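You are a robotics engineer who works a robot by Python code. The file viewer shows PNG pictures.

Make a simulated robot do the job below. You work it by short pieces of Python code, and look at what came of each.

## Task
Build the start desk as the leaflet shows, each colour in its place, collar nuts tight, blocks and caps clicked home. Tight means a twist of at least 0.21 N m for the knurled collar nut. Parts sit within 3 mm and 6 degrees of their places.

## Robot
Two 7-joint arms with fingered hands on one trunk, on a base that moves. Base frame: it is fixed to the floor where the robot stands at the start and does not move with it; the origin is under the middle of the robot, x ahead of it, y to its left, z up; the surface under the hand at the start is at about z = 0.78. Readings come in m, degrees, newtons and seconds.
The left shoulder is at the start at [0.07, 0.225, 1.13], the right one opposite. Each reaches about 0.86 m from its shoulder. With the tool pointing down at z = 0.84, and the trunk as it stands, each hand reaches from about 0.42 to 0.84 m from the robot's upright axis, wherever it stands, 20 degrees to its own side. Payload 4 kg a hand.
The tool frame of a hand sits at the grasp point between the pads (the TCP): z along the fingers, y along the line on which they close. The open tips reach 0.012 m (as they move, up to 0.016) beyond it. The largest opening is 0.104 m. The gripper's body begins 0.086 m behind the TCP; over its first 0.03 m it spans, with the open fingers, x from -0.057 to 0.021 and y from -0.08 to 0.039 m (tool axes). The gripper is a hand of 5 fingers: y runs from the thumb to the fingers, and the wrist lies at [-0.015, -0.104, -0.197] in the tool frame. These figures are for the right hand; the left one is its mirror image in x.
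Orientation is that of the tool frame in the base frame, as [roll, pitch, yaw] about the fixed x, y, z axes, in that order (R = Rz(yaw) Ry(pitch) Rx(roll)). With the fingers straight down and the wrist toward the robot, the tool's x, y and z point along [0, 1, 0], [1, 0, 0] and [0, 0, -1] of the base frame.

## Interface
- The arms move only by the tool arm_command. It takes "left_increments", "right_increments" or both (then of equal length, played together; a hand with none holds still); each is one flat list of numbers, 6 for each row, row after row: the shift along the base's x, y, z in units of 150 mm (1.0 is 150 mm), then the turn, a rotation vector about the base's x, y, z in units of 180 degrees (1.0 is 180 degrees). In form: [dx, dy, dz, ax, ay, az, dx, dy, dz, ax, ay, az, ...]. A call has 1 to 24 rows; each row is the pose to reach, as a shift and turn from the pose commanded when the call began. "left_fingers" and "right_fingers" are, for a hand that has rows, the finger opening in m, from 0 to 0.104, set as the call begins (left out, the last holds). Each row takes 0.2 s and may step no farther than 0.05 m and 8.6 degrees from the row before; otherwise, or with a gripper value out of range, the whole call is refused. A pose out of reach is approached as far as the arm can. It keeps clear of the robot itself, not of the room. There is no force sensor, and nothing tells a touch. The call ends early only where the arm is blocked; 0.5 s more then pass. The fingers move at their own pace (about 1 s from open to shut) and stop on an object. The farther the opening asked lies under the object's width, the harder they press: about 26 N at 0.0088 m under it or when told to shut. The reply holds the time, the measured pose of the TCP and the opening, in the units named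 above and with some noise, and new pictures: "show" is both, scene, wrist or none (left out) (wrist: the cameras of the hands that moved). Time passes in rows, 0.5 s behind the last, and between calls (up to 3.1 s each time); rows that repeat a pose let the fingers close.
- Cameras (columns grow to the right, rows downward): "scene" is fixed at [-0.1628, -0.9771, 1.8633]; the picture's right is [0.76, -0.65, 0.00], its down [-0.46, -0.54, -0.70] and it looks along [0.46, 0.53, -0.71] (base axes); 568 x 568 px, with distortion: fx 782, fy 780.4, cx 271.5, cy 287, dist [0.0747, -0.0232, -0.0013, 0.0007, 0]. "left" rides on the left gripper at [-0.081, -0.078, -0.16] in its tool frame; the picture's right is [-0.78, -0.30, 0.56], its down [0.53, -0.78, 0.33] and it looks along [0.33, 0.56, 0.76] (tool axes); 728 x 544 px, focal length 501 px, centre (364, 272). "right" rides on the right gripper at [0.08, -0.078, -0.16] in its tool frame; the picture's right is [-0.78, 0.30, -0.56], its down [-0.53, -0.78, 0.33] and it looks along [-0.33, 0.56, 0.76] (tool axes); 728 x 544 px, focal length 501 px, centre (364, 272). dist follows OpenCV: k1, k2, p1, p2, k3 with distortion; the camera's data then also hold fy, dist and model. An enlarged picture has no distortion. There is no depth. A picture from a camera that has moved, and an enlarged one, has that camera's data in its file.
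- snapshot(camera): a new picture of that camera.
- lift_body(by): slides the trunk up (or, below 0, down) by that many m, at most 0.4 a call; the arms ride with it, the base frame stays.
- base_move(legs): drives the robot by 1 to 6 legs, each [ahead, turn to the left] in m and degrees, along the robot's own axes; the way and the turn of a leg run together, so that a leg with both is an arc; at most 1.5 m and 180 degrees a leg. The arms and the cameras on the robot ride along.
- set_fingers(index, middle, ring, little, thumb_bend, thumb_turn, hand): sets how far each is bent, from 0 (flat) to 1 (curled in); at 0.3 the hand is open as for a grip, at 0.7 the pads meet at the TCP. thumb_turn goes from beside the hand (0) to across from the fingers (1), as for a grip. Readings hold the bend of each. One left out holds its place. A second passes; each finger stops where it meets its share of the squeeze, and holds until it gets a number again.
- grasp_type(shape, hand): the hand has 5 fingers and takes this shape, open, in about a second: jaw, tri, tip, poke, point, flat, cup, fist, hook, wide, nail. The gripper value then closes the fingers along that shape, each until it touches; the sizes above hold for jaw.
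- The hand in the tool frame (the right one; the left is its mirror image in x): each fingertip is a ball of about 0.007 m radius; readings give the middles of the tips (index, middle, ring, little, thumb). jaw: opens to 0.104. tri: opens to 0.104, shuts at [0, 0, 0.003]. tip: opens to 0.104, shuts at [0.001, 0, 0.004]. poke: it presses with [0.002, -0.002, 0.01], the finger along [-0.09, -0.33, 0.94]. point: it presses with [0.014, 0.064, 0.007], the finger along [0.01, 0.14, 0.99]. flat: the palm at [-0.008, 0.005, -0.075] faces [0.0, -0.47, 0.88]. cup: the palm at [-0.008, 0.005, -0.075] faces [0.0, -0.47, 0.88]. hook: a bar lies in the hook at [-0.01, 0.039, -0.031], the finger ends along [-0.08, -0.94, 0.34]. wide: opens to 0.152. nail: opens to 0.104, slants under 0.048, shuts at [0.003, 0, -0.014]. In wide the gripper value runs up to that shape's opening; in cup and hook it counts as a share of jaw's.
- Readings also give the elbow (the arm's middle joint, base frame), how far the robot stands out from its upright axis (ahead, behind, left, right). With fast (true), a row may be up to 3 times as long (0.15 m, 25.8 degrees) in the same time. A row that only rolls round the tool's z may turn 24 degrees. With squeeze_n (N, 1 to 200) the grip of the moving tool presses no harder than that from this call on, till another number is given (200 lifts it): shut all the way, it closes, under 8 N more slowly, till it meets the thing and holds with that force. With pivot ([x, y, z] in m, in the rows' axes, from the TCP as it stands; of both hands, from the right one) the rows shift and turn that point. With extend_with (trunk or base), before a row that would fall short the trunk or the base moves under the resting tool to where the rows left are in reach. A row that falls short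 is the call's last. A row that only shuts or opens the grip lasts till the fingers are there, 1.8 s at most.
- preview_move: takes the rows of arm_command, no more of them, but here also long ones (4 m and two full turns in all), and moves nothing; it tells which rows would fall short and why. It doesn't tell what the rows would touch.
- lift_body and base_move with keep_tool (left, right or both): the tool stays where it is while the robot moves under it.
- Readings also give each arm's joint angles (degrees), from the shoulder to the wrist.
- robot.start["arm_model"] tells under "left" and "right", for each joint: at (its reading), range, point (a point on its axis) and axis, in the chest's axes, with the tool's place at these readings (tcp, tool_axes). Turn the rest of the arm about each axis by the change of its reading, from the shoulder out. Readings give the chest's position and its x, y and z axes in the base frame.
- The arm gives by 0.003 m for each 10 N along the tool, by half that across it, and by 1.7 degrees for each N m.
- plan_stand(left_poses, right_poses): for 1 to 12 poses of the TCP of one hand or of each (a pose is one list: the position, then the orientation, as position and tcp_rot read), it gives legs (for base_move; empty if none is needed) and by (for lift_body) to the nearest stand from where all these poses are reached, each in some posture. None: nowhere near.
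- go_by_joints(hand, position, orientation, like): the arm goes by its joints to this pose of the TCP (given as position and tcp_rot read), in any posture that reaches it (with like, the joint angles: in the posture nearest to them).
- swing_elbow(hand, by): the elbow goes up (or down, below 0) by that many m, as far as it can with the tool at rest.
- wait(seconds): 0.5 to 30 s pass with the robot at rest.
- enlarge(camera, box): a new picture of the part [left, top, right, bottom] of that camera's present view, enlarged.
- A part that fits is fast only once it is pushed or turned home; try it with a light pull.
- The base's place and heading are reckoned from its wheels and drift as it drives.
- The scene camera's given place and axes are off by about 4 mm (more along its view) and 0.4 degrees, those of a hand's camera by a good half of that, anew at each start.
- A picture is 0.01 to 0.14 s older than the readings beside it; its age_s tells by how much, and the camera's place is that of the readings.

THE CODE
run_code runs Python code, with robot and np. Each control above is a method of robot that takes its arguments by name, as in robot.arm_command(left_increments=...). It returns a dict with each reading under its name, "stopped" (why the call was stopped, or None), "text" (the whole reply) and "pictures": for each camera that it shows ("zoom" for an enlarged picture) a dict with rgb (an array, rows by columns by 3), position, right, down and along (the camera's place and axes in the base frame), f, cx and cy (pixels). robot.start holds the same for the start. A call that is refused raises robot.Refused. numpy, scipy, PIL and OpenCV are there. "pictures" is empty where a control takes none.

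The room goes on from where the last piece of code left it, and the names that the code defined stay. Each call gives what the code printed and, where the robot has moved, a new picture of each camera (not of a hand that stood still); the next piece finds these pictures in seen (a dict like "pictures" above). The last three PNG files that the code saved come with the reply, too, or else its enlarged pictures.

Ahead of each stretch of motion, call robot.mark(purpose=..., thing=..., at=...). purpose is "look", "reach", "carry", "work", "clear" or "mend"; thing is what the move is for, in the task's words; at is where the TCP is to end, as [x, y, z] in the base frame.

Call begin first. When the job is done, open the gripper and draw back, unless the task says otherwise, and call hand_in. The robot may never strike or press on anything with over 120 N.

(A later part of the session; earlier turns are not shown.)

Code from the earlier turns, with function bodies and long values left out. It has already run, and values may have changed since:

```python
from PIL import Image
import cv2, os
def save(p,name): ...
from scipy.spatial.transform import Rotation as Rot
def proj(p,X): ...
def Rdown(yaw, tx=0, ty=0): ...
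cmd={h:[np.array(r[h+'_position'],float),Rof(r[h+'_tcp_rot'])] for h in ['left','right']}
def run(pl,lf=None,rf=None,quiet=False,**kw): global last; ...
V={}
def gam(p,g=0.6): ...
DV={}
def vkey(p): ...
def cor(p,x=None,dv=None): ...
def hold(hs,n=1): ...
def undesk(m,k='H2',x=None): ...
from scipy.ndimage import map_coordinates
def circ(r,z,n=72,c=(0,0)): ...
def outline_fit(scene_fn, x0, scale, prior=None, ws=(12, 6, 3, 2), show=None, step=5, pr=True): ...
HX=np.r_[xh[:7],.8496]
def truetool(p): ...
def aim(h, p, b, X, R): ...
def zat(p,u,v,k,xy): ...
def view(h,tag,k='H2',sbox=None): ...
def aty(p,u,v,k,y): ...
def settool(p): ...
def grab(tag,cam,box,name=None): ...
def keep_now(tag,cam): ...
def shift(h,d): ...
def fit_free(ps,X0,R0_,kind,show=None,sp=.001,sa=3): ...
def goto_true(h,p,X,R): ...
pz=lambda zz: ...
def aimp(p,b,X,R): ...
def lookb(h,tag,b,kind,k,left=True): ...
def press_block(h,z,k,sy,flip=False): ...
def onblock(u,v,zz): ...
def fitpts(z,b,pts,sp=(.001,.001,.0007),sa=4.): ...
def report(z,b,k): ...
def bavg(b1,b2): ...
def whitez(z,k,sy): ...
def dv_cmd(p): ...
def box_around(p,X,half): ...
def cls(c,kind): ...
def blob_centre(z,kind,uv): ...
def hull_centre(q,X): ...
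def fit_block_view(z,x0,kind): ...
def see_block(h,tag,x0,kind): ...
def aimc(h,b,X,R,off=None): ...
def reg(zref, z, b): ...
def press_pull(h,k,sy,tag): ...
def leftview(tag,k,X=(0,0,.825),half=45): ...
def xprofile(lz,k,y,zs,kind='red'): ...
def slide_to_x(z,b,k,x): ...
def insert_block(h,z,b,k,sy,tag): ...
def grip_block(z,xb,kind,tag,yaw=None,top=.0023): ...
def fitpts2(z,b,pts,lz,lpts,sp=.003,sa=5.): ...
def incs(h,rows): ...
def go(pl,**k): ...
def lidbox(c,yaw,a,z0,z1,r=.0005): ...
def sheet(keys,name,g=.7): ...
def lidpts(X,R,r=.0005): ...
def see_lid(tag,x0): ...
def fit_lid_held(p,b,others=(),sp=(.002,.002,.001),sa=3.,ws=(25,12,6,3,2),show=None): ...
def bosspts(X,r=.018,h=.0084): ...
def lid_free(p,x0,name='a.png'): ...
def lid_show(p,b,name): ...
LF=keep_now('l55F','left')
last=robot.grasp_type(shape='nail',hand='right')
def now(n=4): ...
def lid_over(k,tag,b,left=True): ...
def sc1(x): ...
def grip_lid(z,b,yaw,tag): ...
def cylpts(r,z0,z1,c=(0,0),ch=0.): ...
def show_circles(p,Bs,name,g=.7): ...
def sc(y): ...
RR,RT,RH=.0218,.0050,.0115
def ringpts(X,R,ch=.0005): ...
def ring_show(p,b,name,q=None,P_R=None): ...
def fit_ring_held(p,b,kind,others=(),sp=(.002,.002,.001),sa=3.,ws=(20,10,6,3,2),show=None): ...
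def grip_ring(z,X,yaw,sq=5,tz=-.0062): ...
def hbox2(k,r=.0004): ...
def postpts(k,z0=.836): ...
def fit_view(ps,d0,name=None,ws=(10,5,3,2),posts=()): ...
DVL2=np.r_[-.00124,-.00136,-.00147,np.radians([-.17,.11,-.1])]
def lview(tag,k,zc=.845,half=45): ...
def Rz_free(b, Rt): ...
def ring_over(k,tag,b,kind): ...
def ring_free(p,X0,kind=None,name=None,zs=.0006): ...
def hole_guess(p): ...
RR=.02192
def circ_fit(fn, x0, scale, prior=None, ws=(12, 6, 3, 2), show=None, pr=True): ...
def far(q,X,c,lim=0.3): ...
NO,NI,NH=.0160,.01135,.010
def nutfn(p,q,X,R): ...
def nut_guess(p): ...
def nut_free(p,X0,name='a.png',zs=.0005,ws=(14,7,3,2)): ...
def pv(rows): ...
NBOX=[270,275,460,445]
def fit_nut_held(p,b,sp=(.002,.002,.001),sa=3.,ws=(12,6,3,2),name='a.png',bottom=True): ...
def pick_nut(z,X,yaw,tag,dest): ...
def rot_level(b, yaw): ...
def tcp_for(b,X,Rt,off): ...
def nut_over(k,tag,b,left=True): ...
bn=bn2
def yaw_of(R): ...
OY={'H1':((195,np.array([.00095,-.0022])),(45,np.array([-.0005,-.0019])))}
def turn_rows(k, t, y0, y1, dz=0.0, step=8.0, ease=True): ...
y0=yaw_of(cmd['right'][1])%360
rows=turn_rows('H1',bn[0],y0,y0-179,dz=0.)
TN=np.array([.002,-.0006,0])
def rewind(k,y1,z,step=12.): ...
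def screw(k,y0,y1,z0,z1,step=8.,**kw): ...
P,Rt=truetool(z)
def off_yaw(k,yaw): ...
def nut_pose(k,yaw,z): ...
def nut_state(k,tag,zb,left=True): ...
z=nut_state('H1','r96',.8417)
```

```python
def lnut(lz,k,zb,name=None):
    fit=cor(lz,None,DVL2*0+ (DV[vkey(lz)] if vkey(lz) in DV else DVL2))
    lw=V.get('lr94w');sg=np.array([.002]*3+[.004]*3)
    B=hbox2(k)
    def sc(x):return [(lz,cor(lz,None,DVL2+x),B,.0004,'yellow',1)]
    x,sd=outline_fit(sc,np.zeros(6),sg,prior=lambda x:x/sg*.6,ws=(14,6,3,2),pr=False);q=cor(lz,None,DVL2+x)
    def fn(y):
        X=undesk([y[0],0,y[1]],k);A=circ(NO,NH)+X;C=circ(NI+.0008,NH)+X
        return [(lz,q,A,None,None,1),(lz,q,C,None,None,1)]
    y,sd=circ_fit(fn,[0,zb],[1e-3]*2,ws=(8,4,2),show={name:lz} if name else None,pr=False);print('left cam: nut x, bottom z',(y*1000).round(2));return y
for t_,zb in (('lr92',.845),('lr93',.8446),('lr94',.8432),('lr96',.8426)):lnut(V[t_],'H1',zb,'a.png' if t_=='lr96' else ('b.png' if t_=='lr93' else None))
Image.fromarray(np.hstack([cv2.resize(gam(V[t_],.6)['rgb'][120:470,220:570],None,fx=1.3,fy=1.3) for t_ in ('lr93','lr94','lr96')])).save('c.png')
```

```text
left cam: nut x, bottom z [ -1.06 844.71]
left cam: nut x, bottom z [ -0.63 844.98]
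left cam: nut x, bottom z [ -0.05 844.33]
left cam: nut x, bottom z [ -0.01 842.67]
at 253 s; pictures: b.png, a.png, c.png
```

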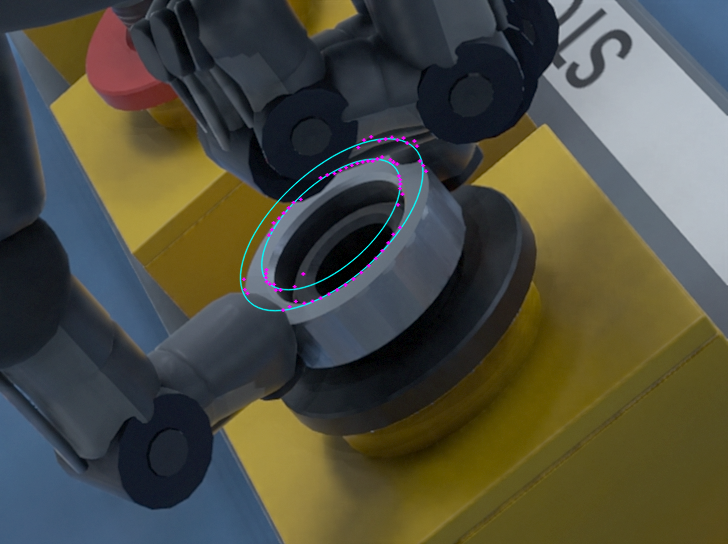

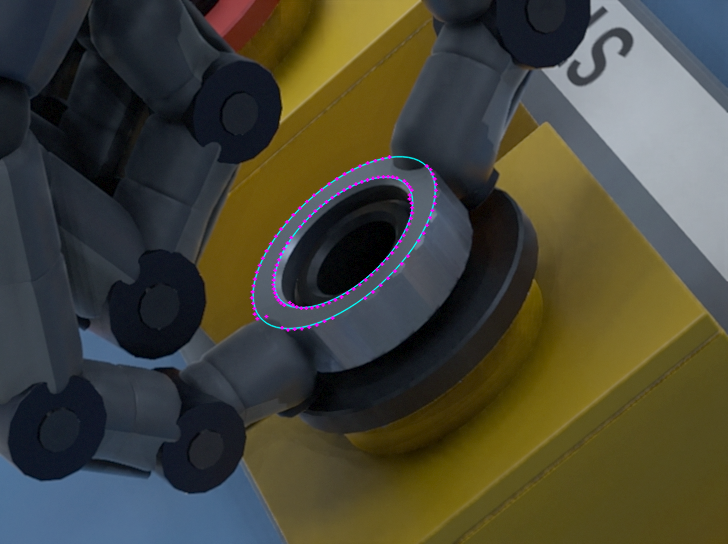

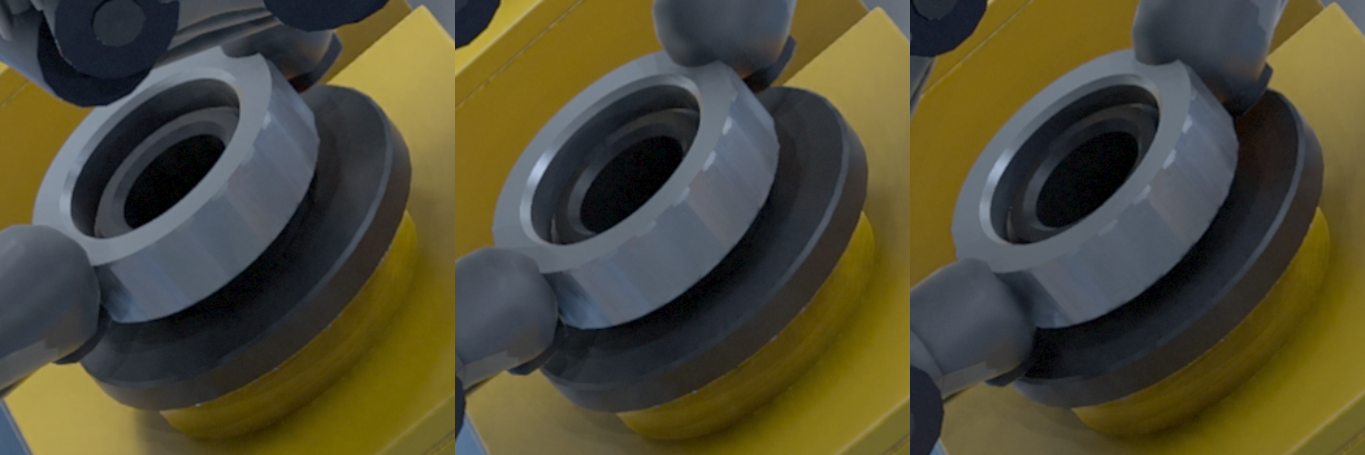

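```python
def nut_vs_post(z2,k,zb,name=None,pr=True):
    d0=DV.get(vkey(z2),dv_cmd(z2)+np.r_[.001,-.002,.001,0,0,0])
    def fn(y):
        q=cor(z2,None,d0+np.r_[y[:3],0,0,0]);X=undesk([0,0,y[3]],k);c=X[:2];B=circ(NI,NH-.0008)+X;Q=undesk([0,0,HX[7]],k);PB=circ(.0071,0)+Q
        return [(z2,q,circ(NO,NH)+X,None,None,1),(z2,q,B,~far(q,B,c,-.3),None,1),(z2,q,PB,None,None,1)]
    y,sd=circ_fit(fn,[0,0,0,zb],[1e-3]*4,prior=lambda y:y[:3]/np.array([.001,.001,.0004])*.6,ws=(10,6,4,2),show={name:z2} if name else None,pr=False)
    if pr:print('nut bottom by post top',round(y[3]*1000,2),(y[:3]*1000).round(2))
    return y[3]
for t_,zb,nm in (('r92z',.845,None),('r93z',.8446,'a.png'),('r94z',.8436,None),('r95z',.8436,'b.png'),('r96a',.8436,None),('r96z',.8428,'c.png')):nut_vs_post(V[t_],'H1',zb,nm)
```

```text
nut bottom by post top 844.65 [-0.08  0.03 -0.05]
nut bottom by post top 844.69 [-0.11 -0.02  0.01]
nut bottom by post top 843.85 [-0.01 -0.39  0.34]
nut bottom by post top 843.92 [-0.1   0.11  0.06]
nut bottom by post top 843.87 [ 0.89  0.08 -0.14]
nut bottom by post top 843.08 [ 0.2  -0.47  0.24]
at 253 s; pictures: a.png, b.png, c.png
```

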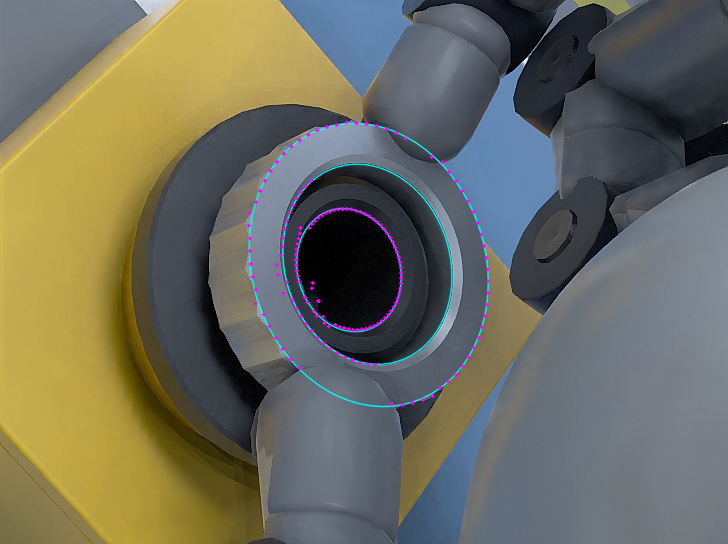

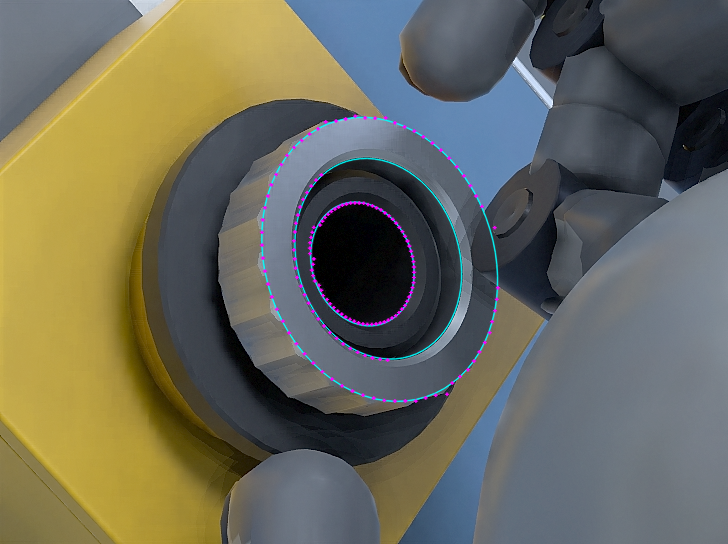

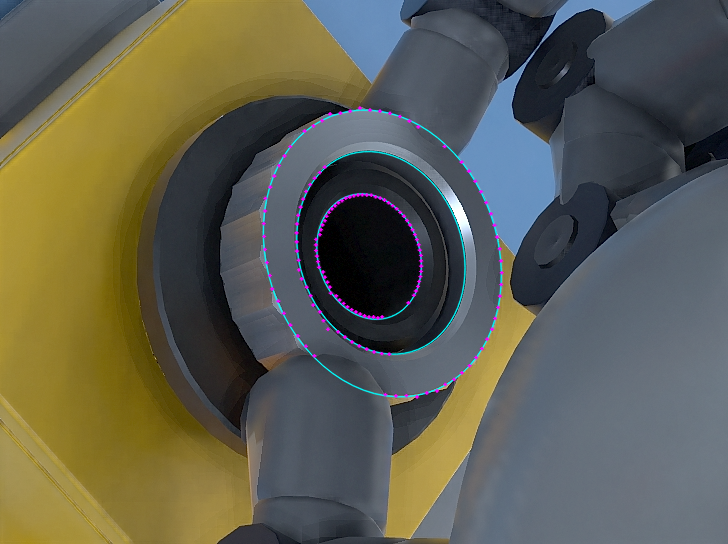

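```python
def incs(h,rows):
    c,R=cmd[h];out=[];pv_=np.zeros(3)
    for p,Rn in rows:
        v=Rot.from_matrix(Rn@R.T).as_rotvec();a=np.linalg.norm(v)
        if a>1e-6:
            alt=v-v/a*2*np.pi
            if np.linalg.norm(alt-pv_)<np.linalg.norm(v-pv_):v=alt
        pv_=v;out+=[float(x) for x in np.r_[(np.array(p)-c)/.15,v/np.pi]]
    return out
rows=[nut_pose('H1',y,.837) for y in np.linspace(16,210,12)[1:]]+[nut_pose('H1',y,.837) for y in np.linspace(210,0,12)[1:]]
print(np.array(incs('right',rows)).reshape(-1,6)[:,5].round(2));print(pv(rows).split('\n')[0])
```

```text
[ 0.1   0.2   0.29  0.39  0.49  0.59  0.69  0.78  0.88  0.98  1.08  0.97  0.87  0.76  0.65  0.55  0.44  0.34  0.23  0.12  0.02 -0.09]
every row is in reach
at 253 s; pictures: scene
```

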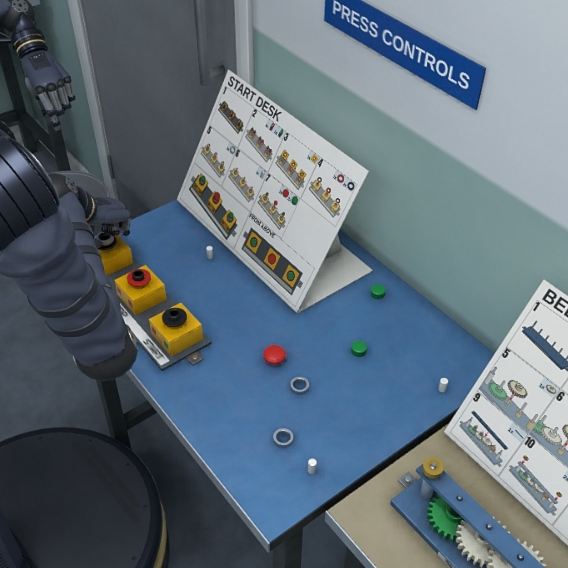

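```python
def stroke(k,tag,zb,y0=210,y1=0,sq=11,z0=.8372,z1=.8364):
    rewind(k,y0,z0,step=13)
    if last['stopped']:raise RuntimeError('stopped')
    z=grab(tag+'o','right',NBOX);a=nut_vs_post(z,k,zb)
    run(hold(['right'],1),rf=0.,squeeze_n=sq,quiet=True);print(np.array(last['right_fingertips'])[[0,4]],last['right_opening'])
    g0=grab(tag+'g','right',NBOX)
    screw(k,y0,y1,z0,z1,step=10,fast=True);print(np.array(last['right_fingertips'])[[0,4]])
    z=nut_state(k,tag,a-.0009,left=False);b=nut_vs_post(z,k,a-.0009,'a.png')
    Image.fromarray(np.hstack([gam(g0,.7)['rgb'][:,120:620],gam(z,.7)['rgb'][:,120:620]])).save('b.png')
    return b
zb=stroke('H1','r97',.8431)
```

```text
right t 257.5 pos [0.3315 0.0973 0.8357] err mm [ 0.1  0.7 -0.6] rot err [0.02 0.36 0.1 ] open 0.0467 q [57.6, -14.0, -96.3, 58.4, 89.0, -101.6, -133.0] elb [0.3356, -0.1245, 1.1173] cz 1.2878
nut bottom by post top 843.18 [ 0.74  0.64 -0.29]
[[ 0.002   0.0197 -0.0139]
 [ 0.0019 -0.0219 -0.0154]] 0.0264
right t 264.0 pos [0.3343 0.0905 0.8356] err mm [-0.4 -1.9 -1.3] rot err [-0.1 -0.2  0.2] open 0.0254 q [5.5, -1.0, -65.6, 104.0, -28.8, -90.5, 61.3] elb [0.1118, -0.1996, 0.9616] cz 1.288
[[ 0.0021  0.0197 -0.0138]
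 [ 0.0011 -0.022  -0.0147]]
edges 171 median |res| px 0.2
view mm [ 0.11 -2.44 -1.06] [-0.17  0.12  0.17] +- [0.17 0.17 0.18]
edges 94 median |res| px 0.58
nut bottom [  0.07   0.19 841.62] in tool [ 3.45  0.03 -6.5 ] hand yaw true 0.26 cmd 0.0
nut bottom by post top 842.24 [ 0.11 -0.36  0.32]
at 264 s; pictures: scene, right, a.png, b.png
```

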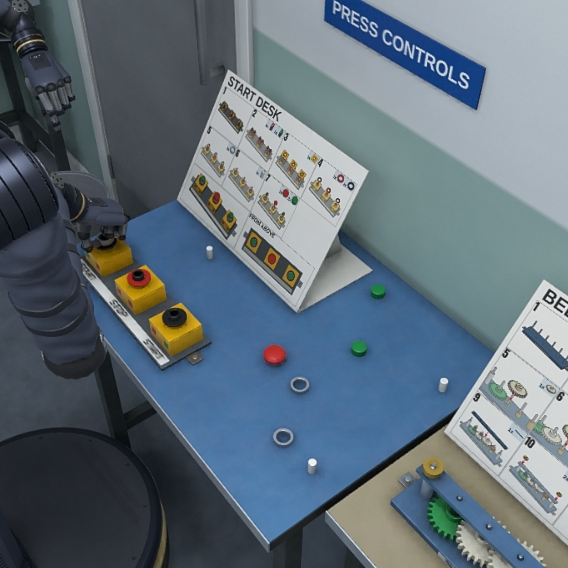

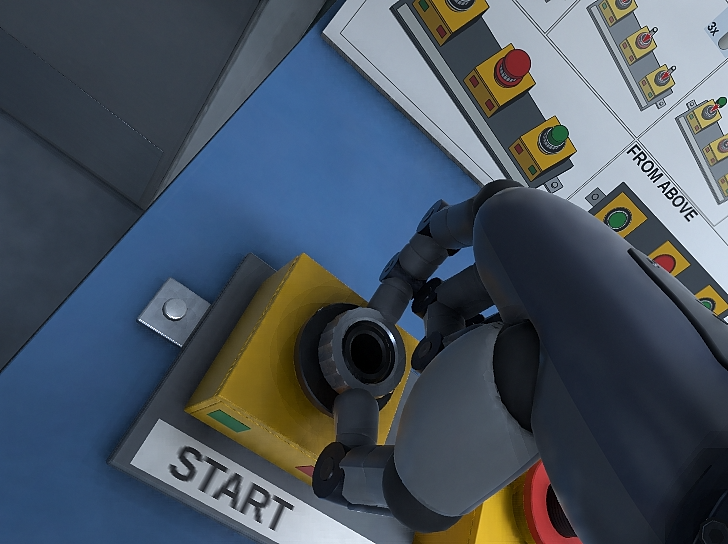

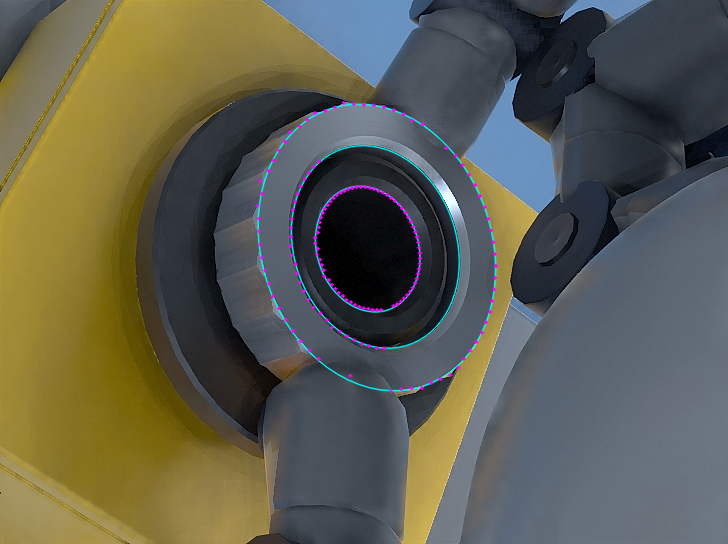

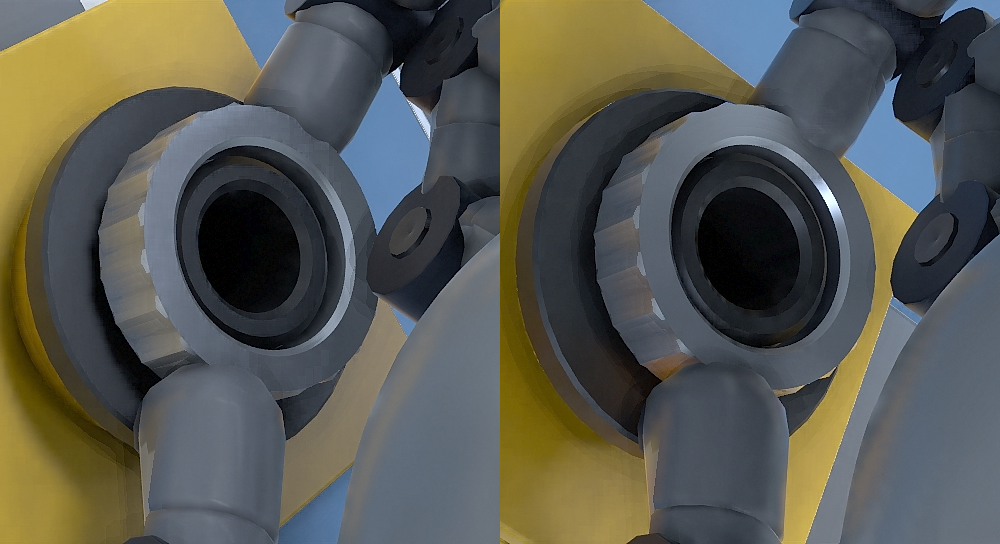

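```python
OY['H1']=((195,np.array([.0012,-.0022,.0006])),(10,np.array([-.0002,-.0021,-.0010])))
zb=stroke('H1','r98',zb,y1=2,z0=.8370,z1=.8363)
```

```text
right t 269.2 pos [0.3328 0.0972 0.8357] err mm [ 1.3  0.7 -0.7] rot err [-0.09 -0.05  0.  ] open 0.0484 q [57.9, -13.9, -96.9, 58.8, 89.1, -101.2, -132.7] elb [0.3383, -0.1262, 1.1177] cz 1.2879
nut bottom by post top 842.32 [ 1.08 -0.63 -0.55]
[[ 0.0021  0.0206 -0.0138]
 [ 0.0021 -0.0226 -0.0145]] 0.0269
right t 275.9 pos [0.3351 0.0928 0.8362] err mm [ 0.1 -0.3 -1.1] rot err [0.1 0.1 0.2] open 0.0257 q [7.7, 0.4, -67.2, 104.3, -26.0, -90.4, 61.9] elb [0.1217, -0.2108, 0.9606] cz 1.2884
[[ 0.0021  0.0206 -0.0138]
 [ 0.0017 -0.0225 -0.0135]]
edges 166 median |res| px 0.23
view mm [ 0.3  -1.23 -1.37] [-0.08  0.11 -0.03] +- [0.17 0.16 0.17]
edges 91 median |res| px 0.48
nut bottom [  0.08   0.25 840.78] in tool [ 1.66 -0.52 -5.55] hand yaw true 2.02 cmd 2.0
nut bottom by post top 841.36 [ 0.13 -0.41  0.28]
at 276 s; pictures: scene, a.png, b.png
```

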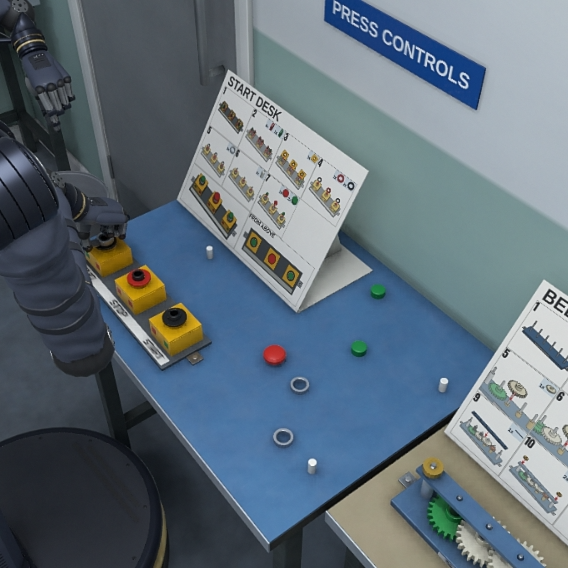

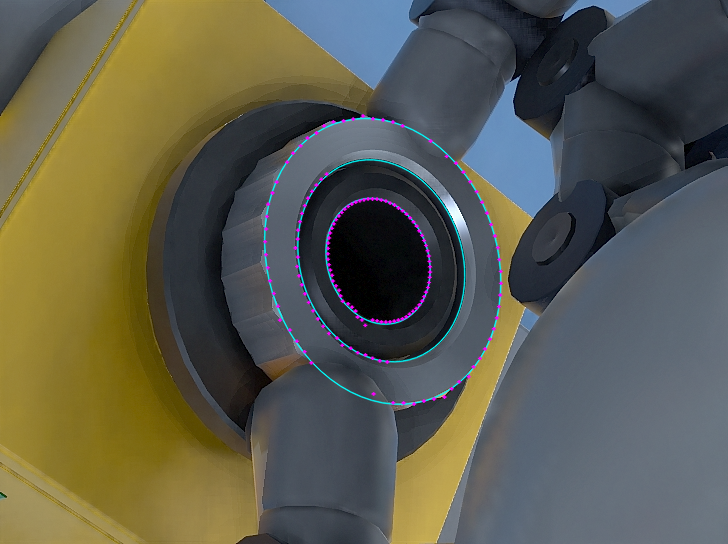

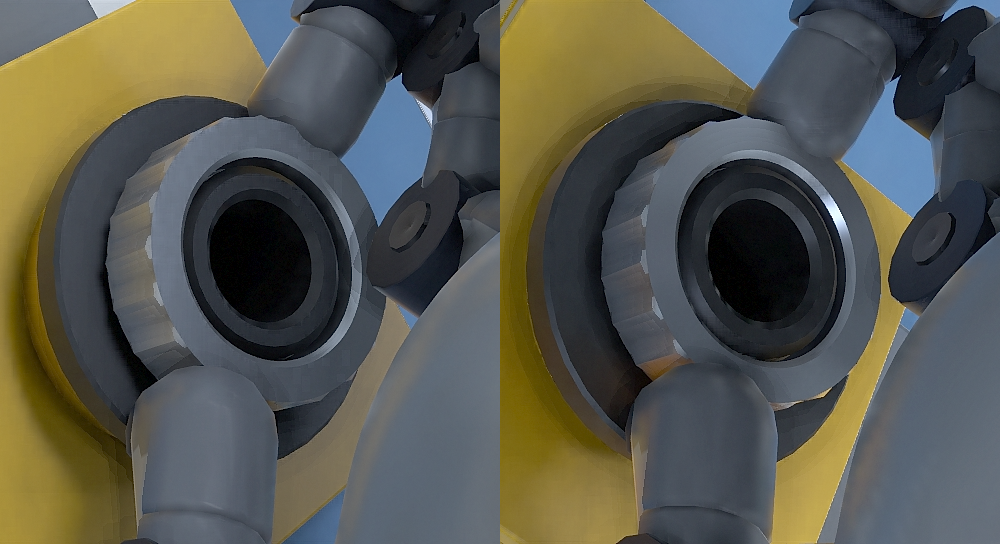

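```python
zb=stroke('H1','r99',zb,y1=2,z0=.8368,z1=.8362)
save(gam(grab('l99','left',box_around(LF,undesk([0,0,.845],'H1'),45)),.5),'c.png')
```

```text
right t 280.9 pos [0.3331 0.0971 0.8361] err mm [ 1.6  0.6 -0.1] rot err [ 0.1  -0.17  0.1 ] open 0.0479 q [58.5, -14.0, -97.8, 58.7, 90.2, -100.4, -132.8] elb [0.3391, -0.128, 1.1228] cz 1.2884
nut bottom by post top 843.74 [0.16 0.83 0.14]
[[ 0.0041  0.0208 -0.013 ]
 [ 0.0019 -0.0229 -0.015 ]] 0.0263
right t 287.5 pos [0.3357 0.0916 0.8352] err mm [ 0.7 -1.5 -2. ] rot err [ 0.11 -0.2  -0.1 ] open 0.0248 q [8.9, 0.9, -68.4, 104.3, -25.1, -91.0, 63.4] elb [0.1287, -0.2134, 0.9613] cz 1.2884
[[ 0.0033  0.0196 -0.0137]
 [ 0.0028 -0.0228 -0.0138]]
edges 170 median |res| px 0.22
view mm [ 0.42 -2.11 -0.71] [-0.13  0.09 -0.03] +- [0.17 0.16 0.16]
edges 47 median |res| px 1.3
nut bottom [ -0.2   -0.23 843.25] in tool [ 2.1  -0.93 -7.46] hand yaw true 1.87 cmd 2.0
nut bottom by post top 844.12 [-0.03 -0.49  0.24]
at 288 s; pictures: scene, a.png, b.png, c.png
```

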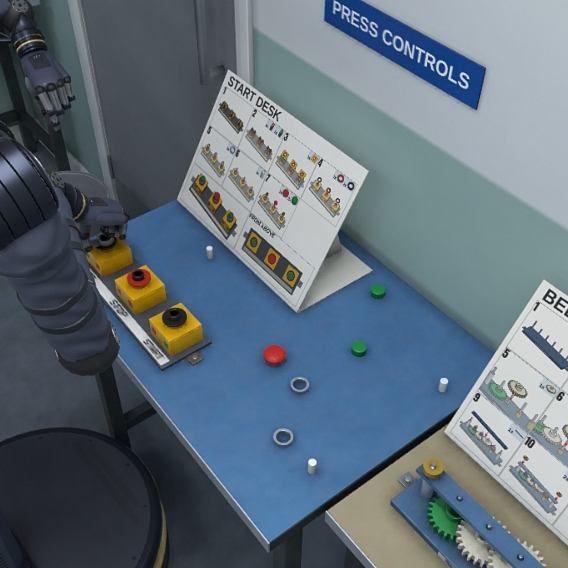

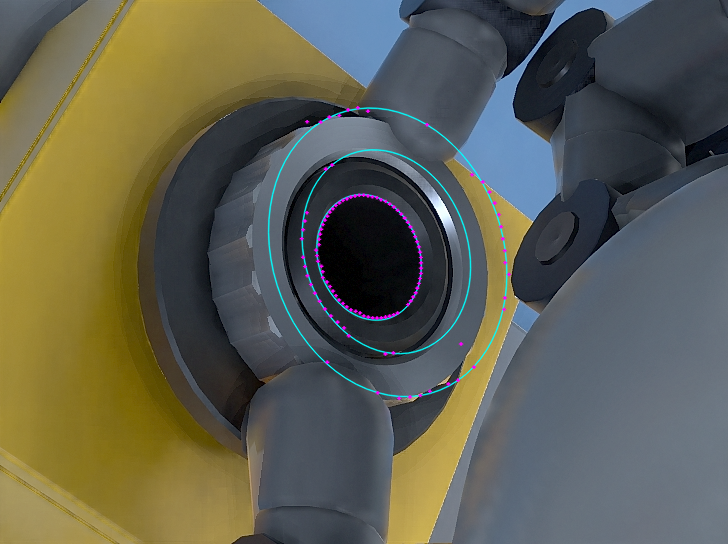

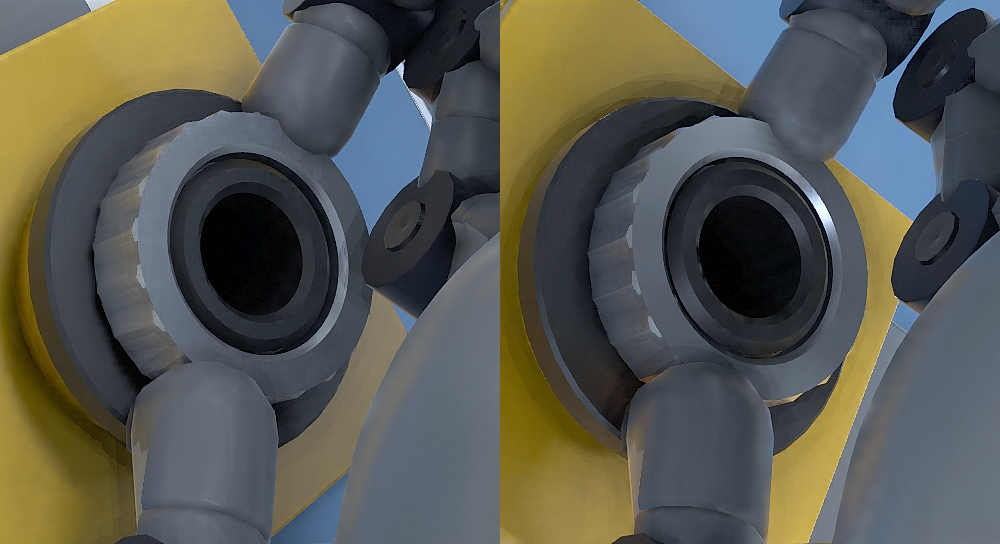

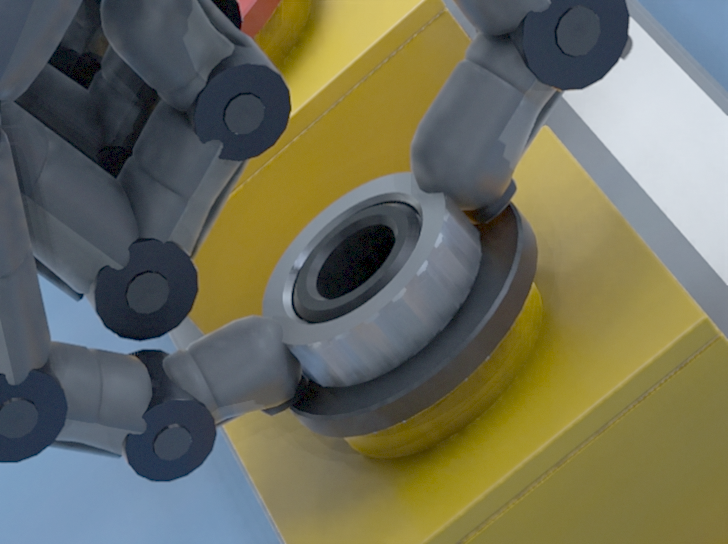

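```python
z=V['r99z'];zb=nut_vs_post(z,'H1',.8405,'a.png')
def ring_vs_post(z2,k,name=None):
    d0=DV.get(vkey(z2))
    def fn(y):
        q=cor(z2,None,d0+np.r_[y[:3],0,0,0]);Q=undesk([0,0,HX[7]],k);PB=circ(.0071,0)+Q;X=undesk([y[4],y[5],y[3]],k);A=circ(RR,-.0005)+X;B=circ(RR,-RT+.0005)+X
        return [(z2,q,PB,None,None,1),(z2,q,A,far(q,A,X[:2],-.1),'yellow',-1),(z2,q,B,~far(q,B,X[:2],-.3),'yellow',-1)]
    y,sd=circ_fit(fn,[0,0,0,.8397,0,0],[1e-3]*6,prior=lambda y:np.r_[y[:3]/np.array([.001,.001,.0004]),y[4:]/.0005]*.6,ws=(10,6,4,2),show={name:z2} if name else None,pr=False);print((y*1000).round(2),(sd*1000).round(2))
lz=V['l99'];k='H1';sg=np.array([.002]*3+[.004]*3);B=hbox2(k)
x,sd=outline_fit(lambda x:[(lz,cor(lz,None,DVL2+x),B,.0004,'yellow',1)],np.zeros(6),sg,prior=lambda x:x/sg*.6,ws=(14,6,3,2),pr=False);DV[vkey(lz)]=DVL2+x
y=lnut(lz,'H1',.840)
show_circles(lz,[np.array([undesk(m,k) for m in circ(r,zz_)]) for r,zz_ in ((NO,y[1]+NH),(.0168,y[1]+.0003),(RR-.0006,.8397),(RR,.8352),(.0071,HX[7]))],'b.png',g=.5)
```

```text
nut bottom by post top 840.47 [ 0.05 -0.55  0.12]
left cam: nut x, bottom z [ -0.16 840.64]
at 288 s; pictures: a.png, b.png
```

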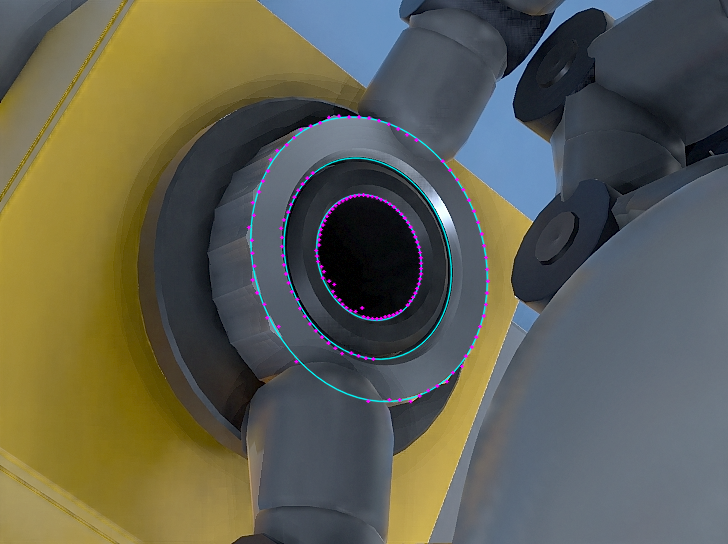

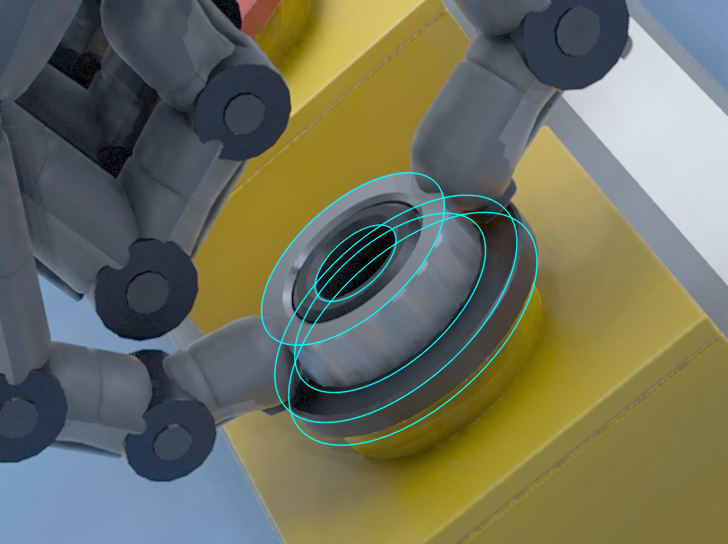

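```python
def knurl(z2,k,zb,name=None):
    # phase of the knurl teeth in the desk frame, from the bright facets on the nut's top edge
    q=cor(z2);P,Rt=truetool(z2);X=undesk([0,0,zb],k);a=np.radians(np.arange(0,360,.5));im=cv2.GaussianBlur(z2['rgb'].astype(np.float32).mean(2),(0,0),1.)
    out=[]
    for zz_ in np.arange(.002,.0081,.0005):
        B=np.stack([.0165*np.cos(a),.0165*np.sin(a),np.full(len(a),zz_)],1)+X;uv=proj(q,B);out.append(map_coordinates(im,[uv[:,1],uv[:,0]],order=1))
    return np.degrees(a),np.array(out)
rewind('H1',215,.8364,step=13)
run(hold(['right'],1),rf=0.,squeeze_n=16,quiet=True);print(np.array(last['right_fingertips'])[[0,4]],last['right_opening'])
g0=nut_state('H1','r100g',.8400,left=False)
screw('H1',215,115,.8364,.8361,step=8);print(np.array(last['right_fingertips'])[[0,4]])
z=nut_state('H1','r100',.8396,left=False);zb=nut_vs_post(z,'H1',.8401,'a.png')
Image.fromarray(np.hstack([gam(g0,.7)['rgb'][:,120:620],gam(z,.7)['rgb'][:,120:620]])).save('b.png')
```

```text
right t 292.7 pos [0.3315 0.0973 0.8371] err mm [0.1 1.  1.3] rot err [ 0.11  0.2  -0.2 ] open 0.0473 q [58.0, -14.7, -97.5, 58.4, 87.9, -102.6, -136.6] elb [0.3329, -0.1241, 1.118] cz 1.2891
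[[ 0.0034  0.0196 -0.0138]
 [ 0.0018 -0.0232 -0.0147]] 0.0259
edges 142 median |res| px 0.14
view mm [ 2.19 -1.38  0.96] [-0.18 -0.03 -0.04] +- [0.17 0.07 0.27]
edges 86 median |res| px 0.61
nut bottom [  0.16   0.38 840.25] in tool [ 1.8  -0.33 -4.18] hand yaw true -145.17 cmd -145.0
right t 297.6 pos [0.335  0.0961 0.8368] err mm [-0.2 -1.2  0.6] rot err [-0.27 -0.13  0.  ] open 0.025 q [44.8, 14.2, -81.3, 92.2, 72.2, -60.4, -47.1] elb [0.2997, -0.2869, 1.0625] cz 1.2897
[[ 0.002   0.0205 -0.0132]
 [ 0.0022 -0.0229 -0.014 ]]
edges 172 median |res| px 0.14
view mm [ 0.38 -3.6   1.57] [-0.06 -0.05  0.06] +- [0.06 0.17 0.21]
edges 90 median |res| px 0.85
nut bottom [ -0.    -0.24 840.38] in tool [ 1.07 -0.27 -3.32] hand yaw true 115.0 cmd 115.0
nut bottom by post top 840.19 [ 0.02  0.2  -0.14]
at 298 s; pictures: scene, right, a.png, b.png
```

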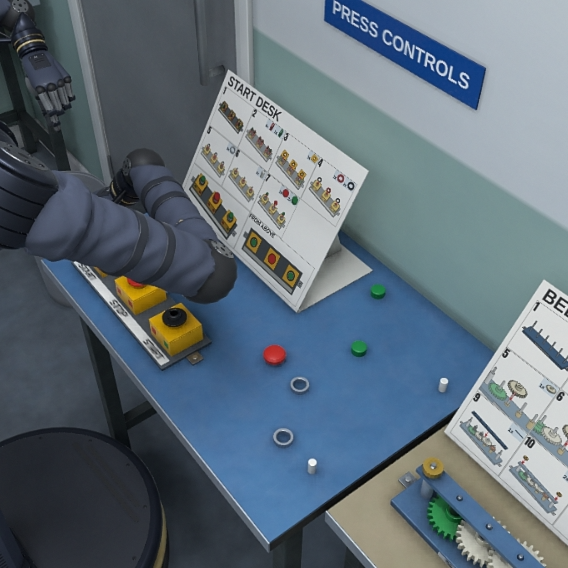

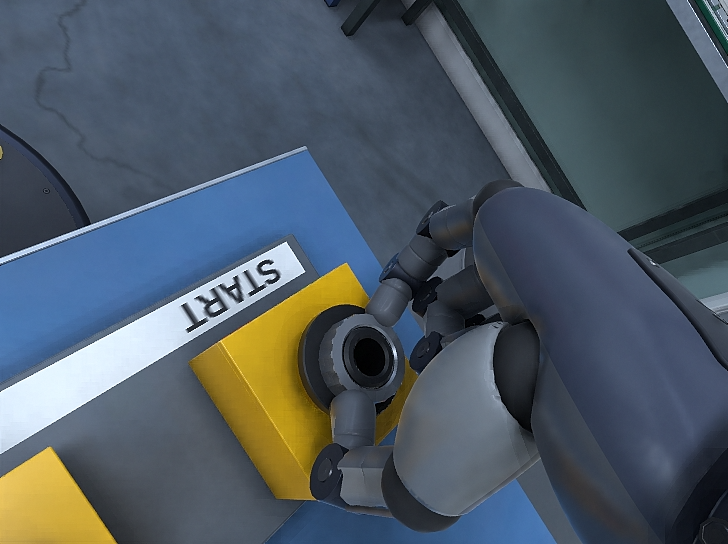

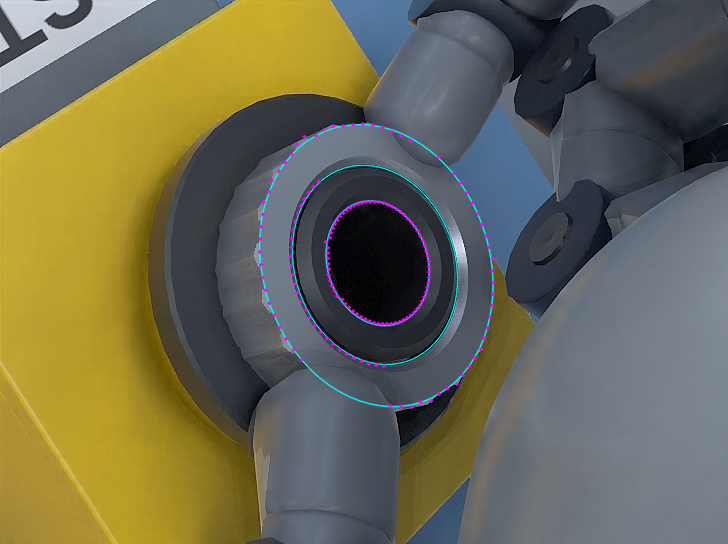

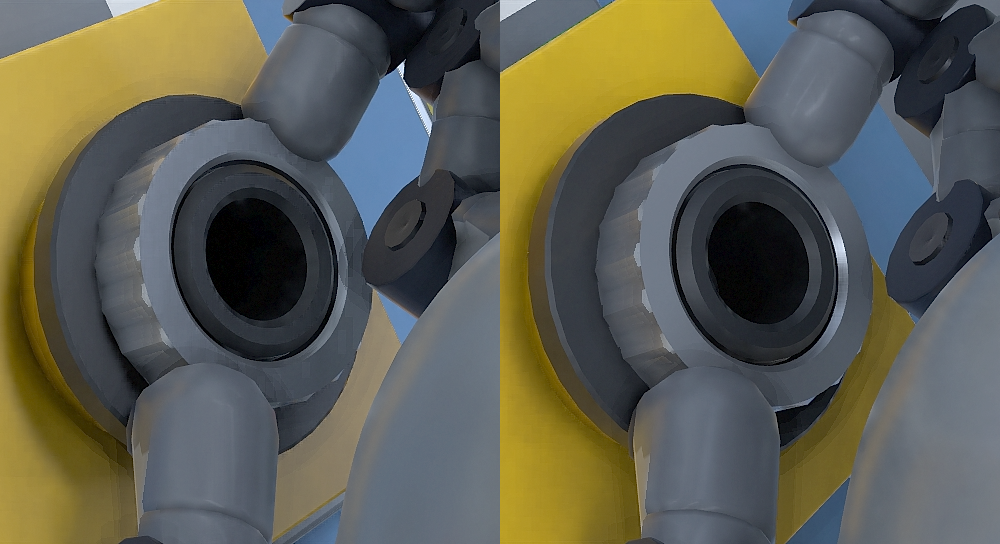

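```python
screw('H1',115,20,.8361,.8360,step=7);print(np.array(last['right_fingertips'])[[0,4]])
g1=z;z=nut_state('H1','r101',.8396,left=True);zb=nut_vs_post(z,'H1',.8398,'a.png')
Image.fromarray(np.hstack([gam(g1,.7)['rgb'][:,120:620],gam(z,.7)['rgb'][:,120:620]])).save('c.png')
```

```text
right t 301.0 pos [0.3379 0.0888 0.8366] err mm [ 2.3 -4.8 -0.3] rot err [ 0.13 -0.06 -0.2 ] open 0.0246 q [10.6, 6.3, -67.0, 108.4, -15.1, -81.8, 48.3] elb [0.1361, -0.2454, 0.9653] cz 1.2888
[[ 0.0015  0.0193 -0.0128]
 [-0.0031 -0.0214 -0.0136]]
edges 157 median |res| px 0.14
view mm [ 1.92 -4.76 -0.03] [-0.09  0.02 -0.12] +- [0.17 0.13 0.18]
edges 90 median |res| px 1.66
nut bottom [ -0.3    0.17 839.24] in tool [ 5.41 -1.42 -3.06] hand yaw true 19.75 cmd 20.0
nut bottom by post top 839.96 [ 0.32 -0.23  0.14]
at 301 s; pictures: scene, right, b.png, a.png, c.png
```

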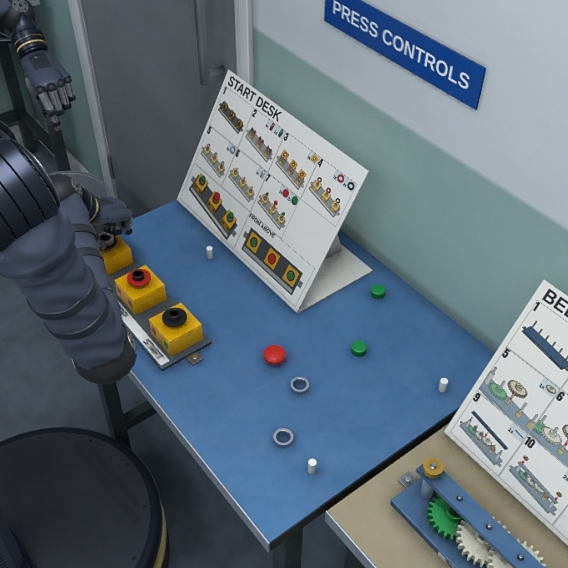

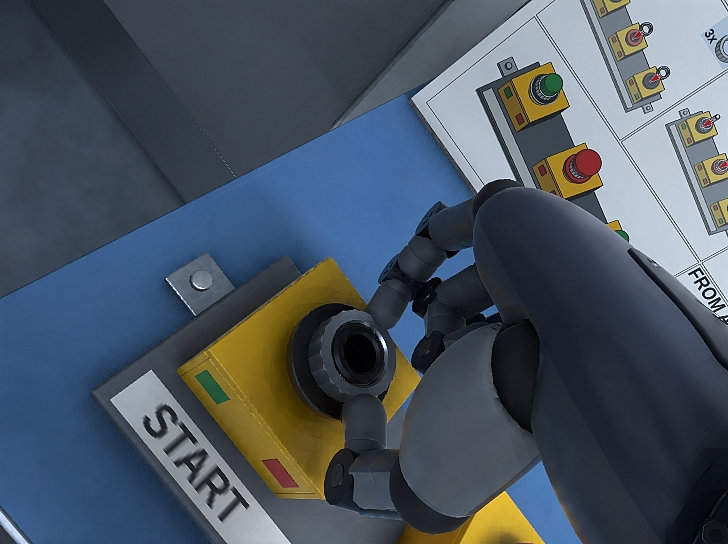

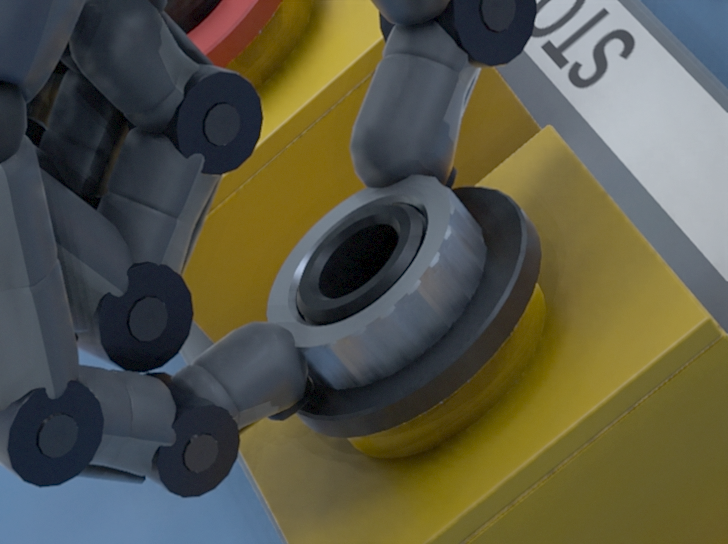

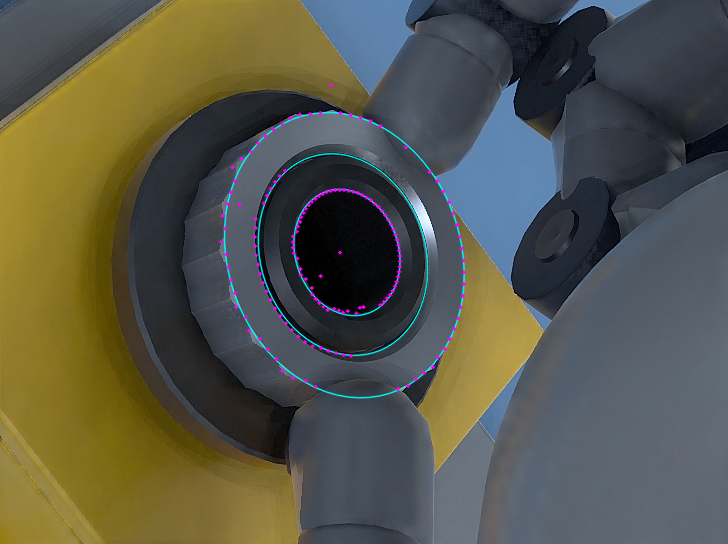

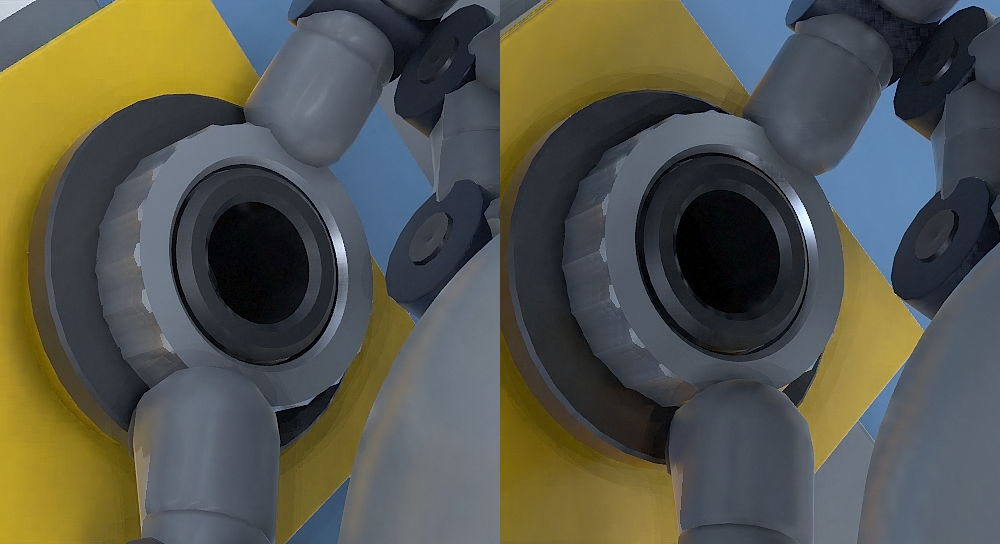

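```python
def hand_pose(k,tag,n=3):
    out=[]
    for i in range(n):
        z=grab(tag+str(i),'right',[150,220,560,530]);d0=dv_cmd(z);sg=np.array([.004]*3+[.012]*3);B={j:hbox2(j) for j in ['H1','H2','H3']}
        x,sd=outline_fit(lambda x:[(z,cor(z,None,d0+x),B[j],.0004,'yellow',1) for j in B],np.zeros(6),sg,prior=lambda x:x/np.array([.004]*3+[.004,.004,.02])*.6,ws=(30,15,8,4,2),pr=False)
        DV[vkey(z)]=d0+x;P,Rt=truetool(z);Rc=cmd['right'][1]
        out.append(np.r_[Rt.T@(undesk([0,0,.8397],k)-P)*1000,np.degrees(Rot.from_matrix(Rt@Rc.T).as_rotvec())])
    out=np.array(out);print(tag,'seat in tool',out[:,:3].mean(0).round(2),'rot vs cmd',out[:,3:].mean(0).round(3),'z each',out[:,5].round(3));return out.mean(0)
h0=hand_pose('H1','r101h');k0=grab('r101k','right',NBOX)
run(hold(['right'],2),rf=.047);print(np.array(last['right_fingertips'])[[0,4]])
h1=hand_pose('H1','r102h');k1=grab('r102k','right',NBOX)
print('spring-back deg',round(h0[5]-h1[5],3),'torque about TCP',round((h0[5]-h1[5])/1.7,3),'shift',(h0-h1)[:3].round(2))
Image.fromarray(np.hstack([gam(k0,.7)['rgb'][:,120:620],gam(k1,.7)['rgb'][:,120:620]])).save('c.png')
```

```text
r101h seat in tool [ 5.13 -1.22 -3.53] rot vs cmd [-0.053  0.068 -0.31 ] z each [-0.308 -0.31  -0.312]
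right t 302.6 pos [0.3373 0.0939 0.8366] err mm [ 1.7  0.3 -0.3] rot err [ 0.22 -0.03 -0.2 ] open 0.0476 q [10.5, 5.8, -67.3, 108.0, -15.5, -81.8, 48.6] elb [0.1372, -0.2404, 0.9658] cz 1.2887
[[ 0.0017  0.0306 -0.0135]
 [ 0.0013 -0.031  -0.0151]]
r102h seat in tool [ 0.27 -1.22 -3.66] rot vs cmd [ 0.023  0.075 -0.354] z each [-0.351 -0.359 -0.351]
spring-back deg 0.043 torque about TCP 0.026 shift [ 4.86 -0.    0.13]
at 303 s; pictures: scene, right, c.png
```

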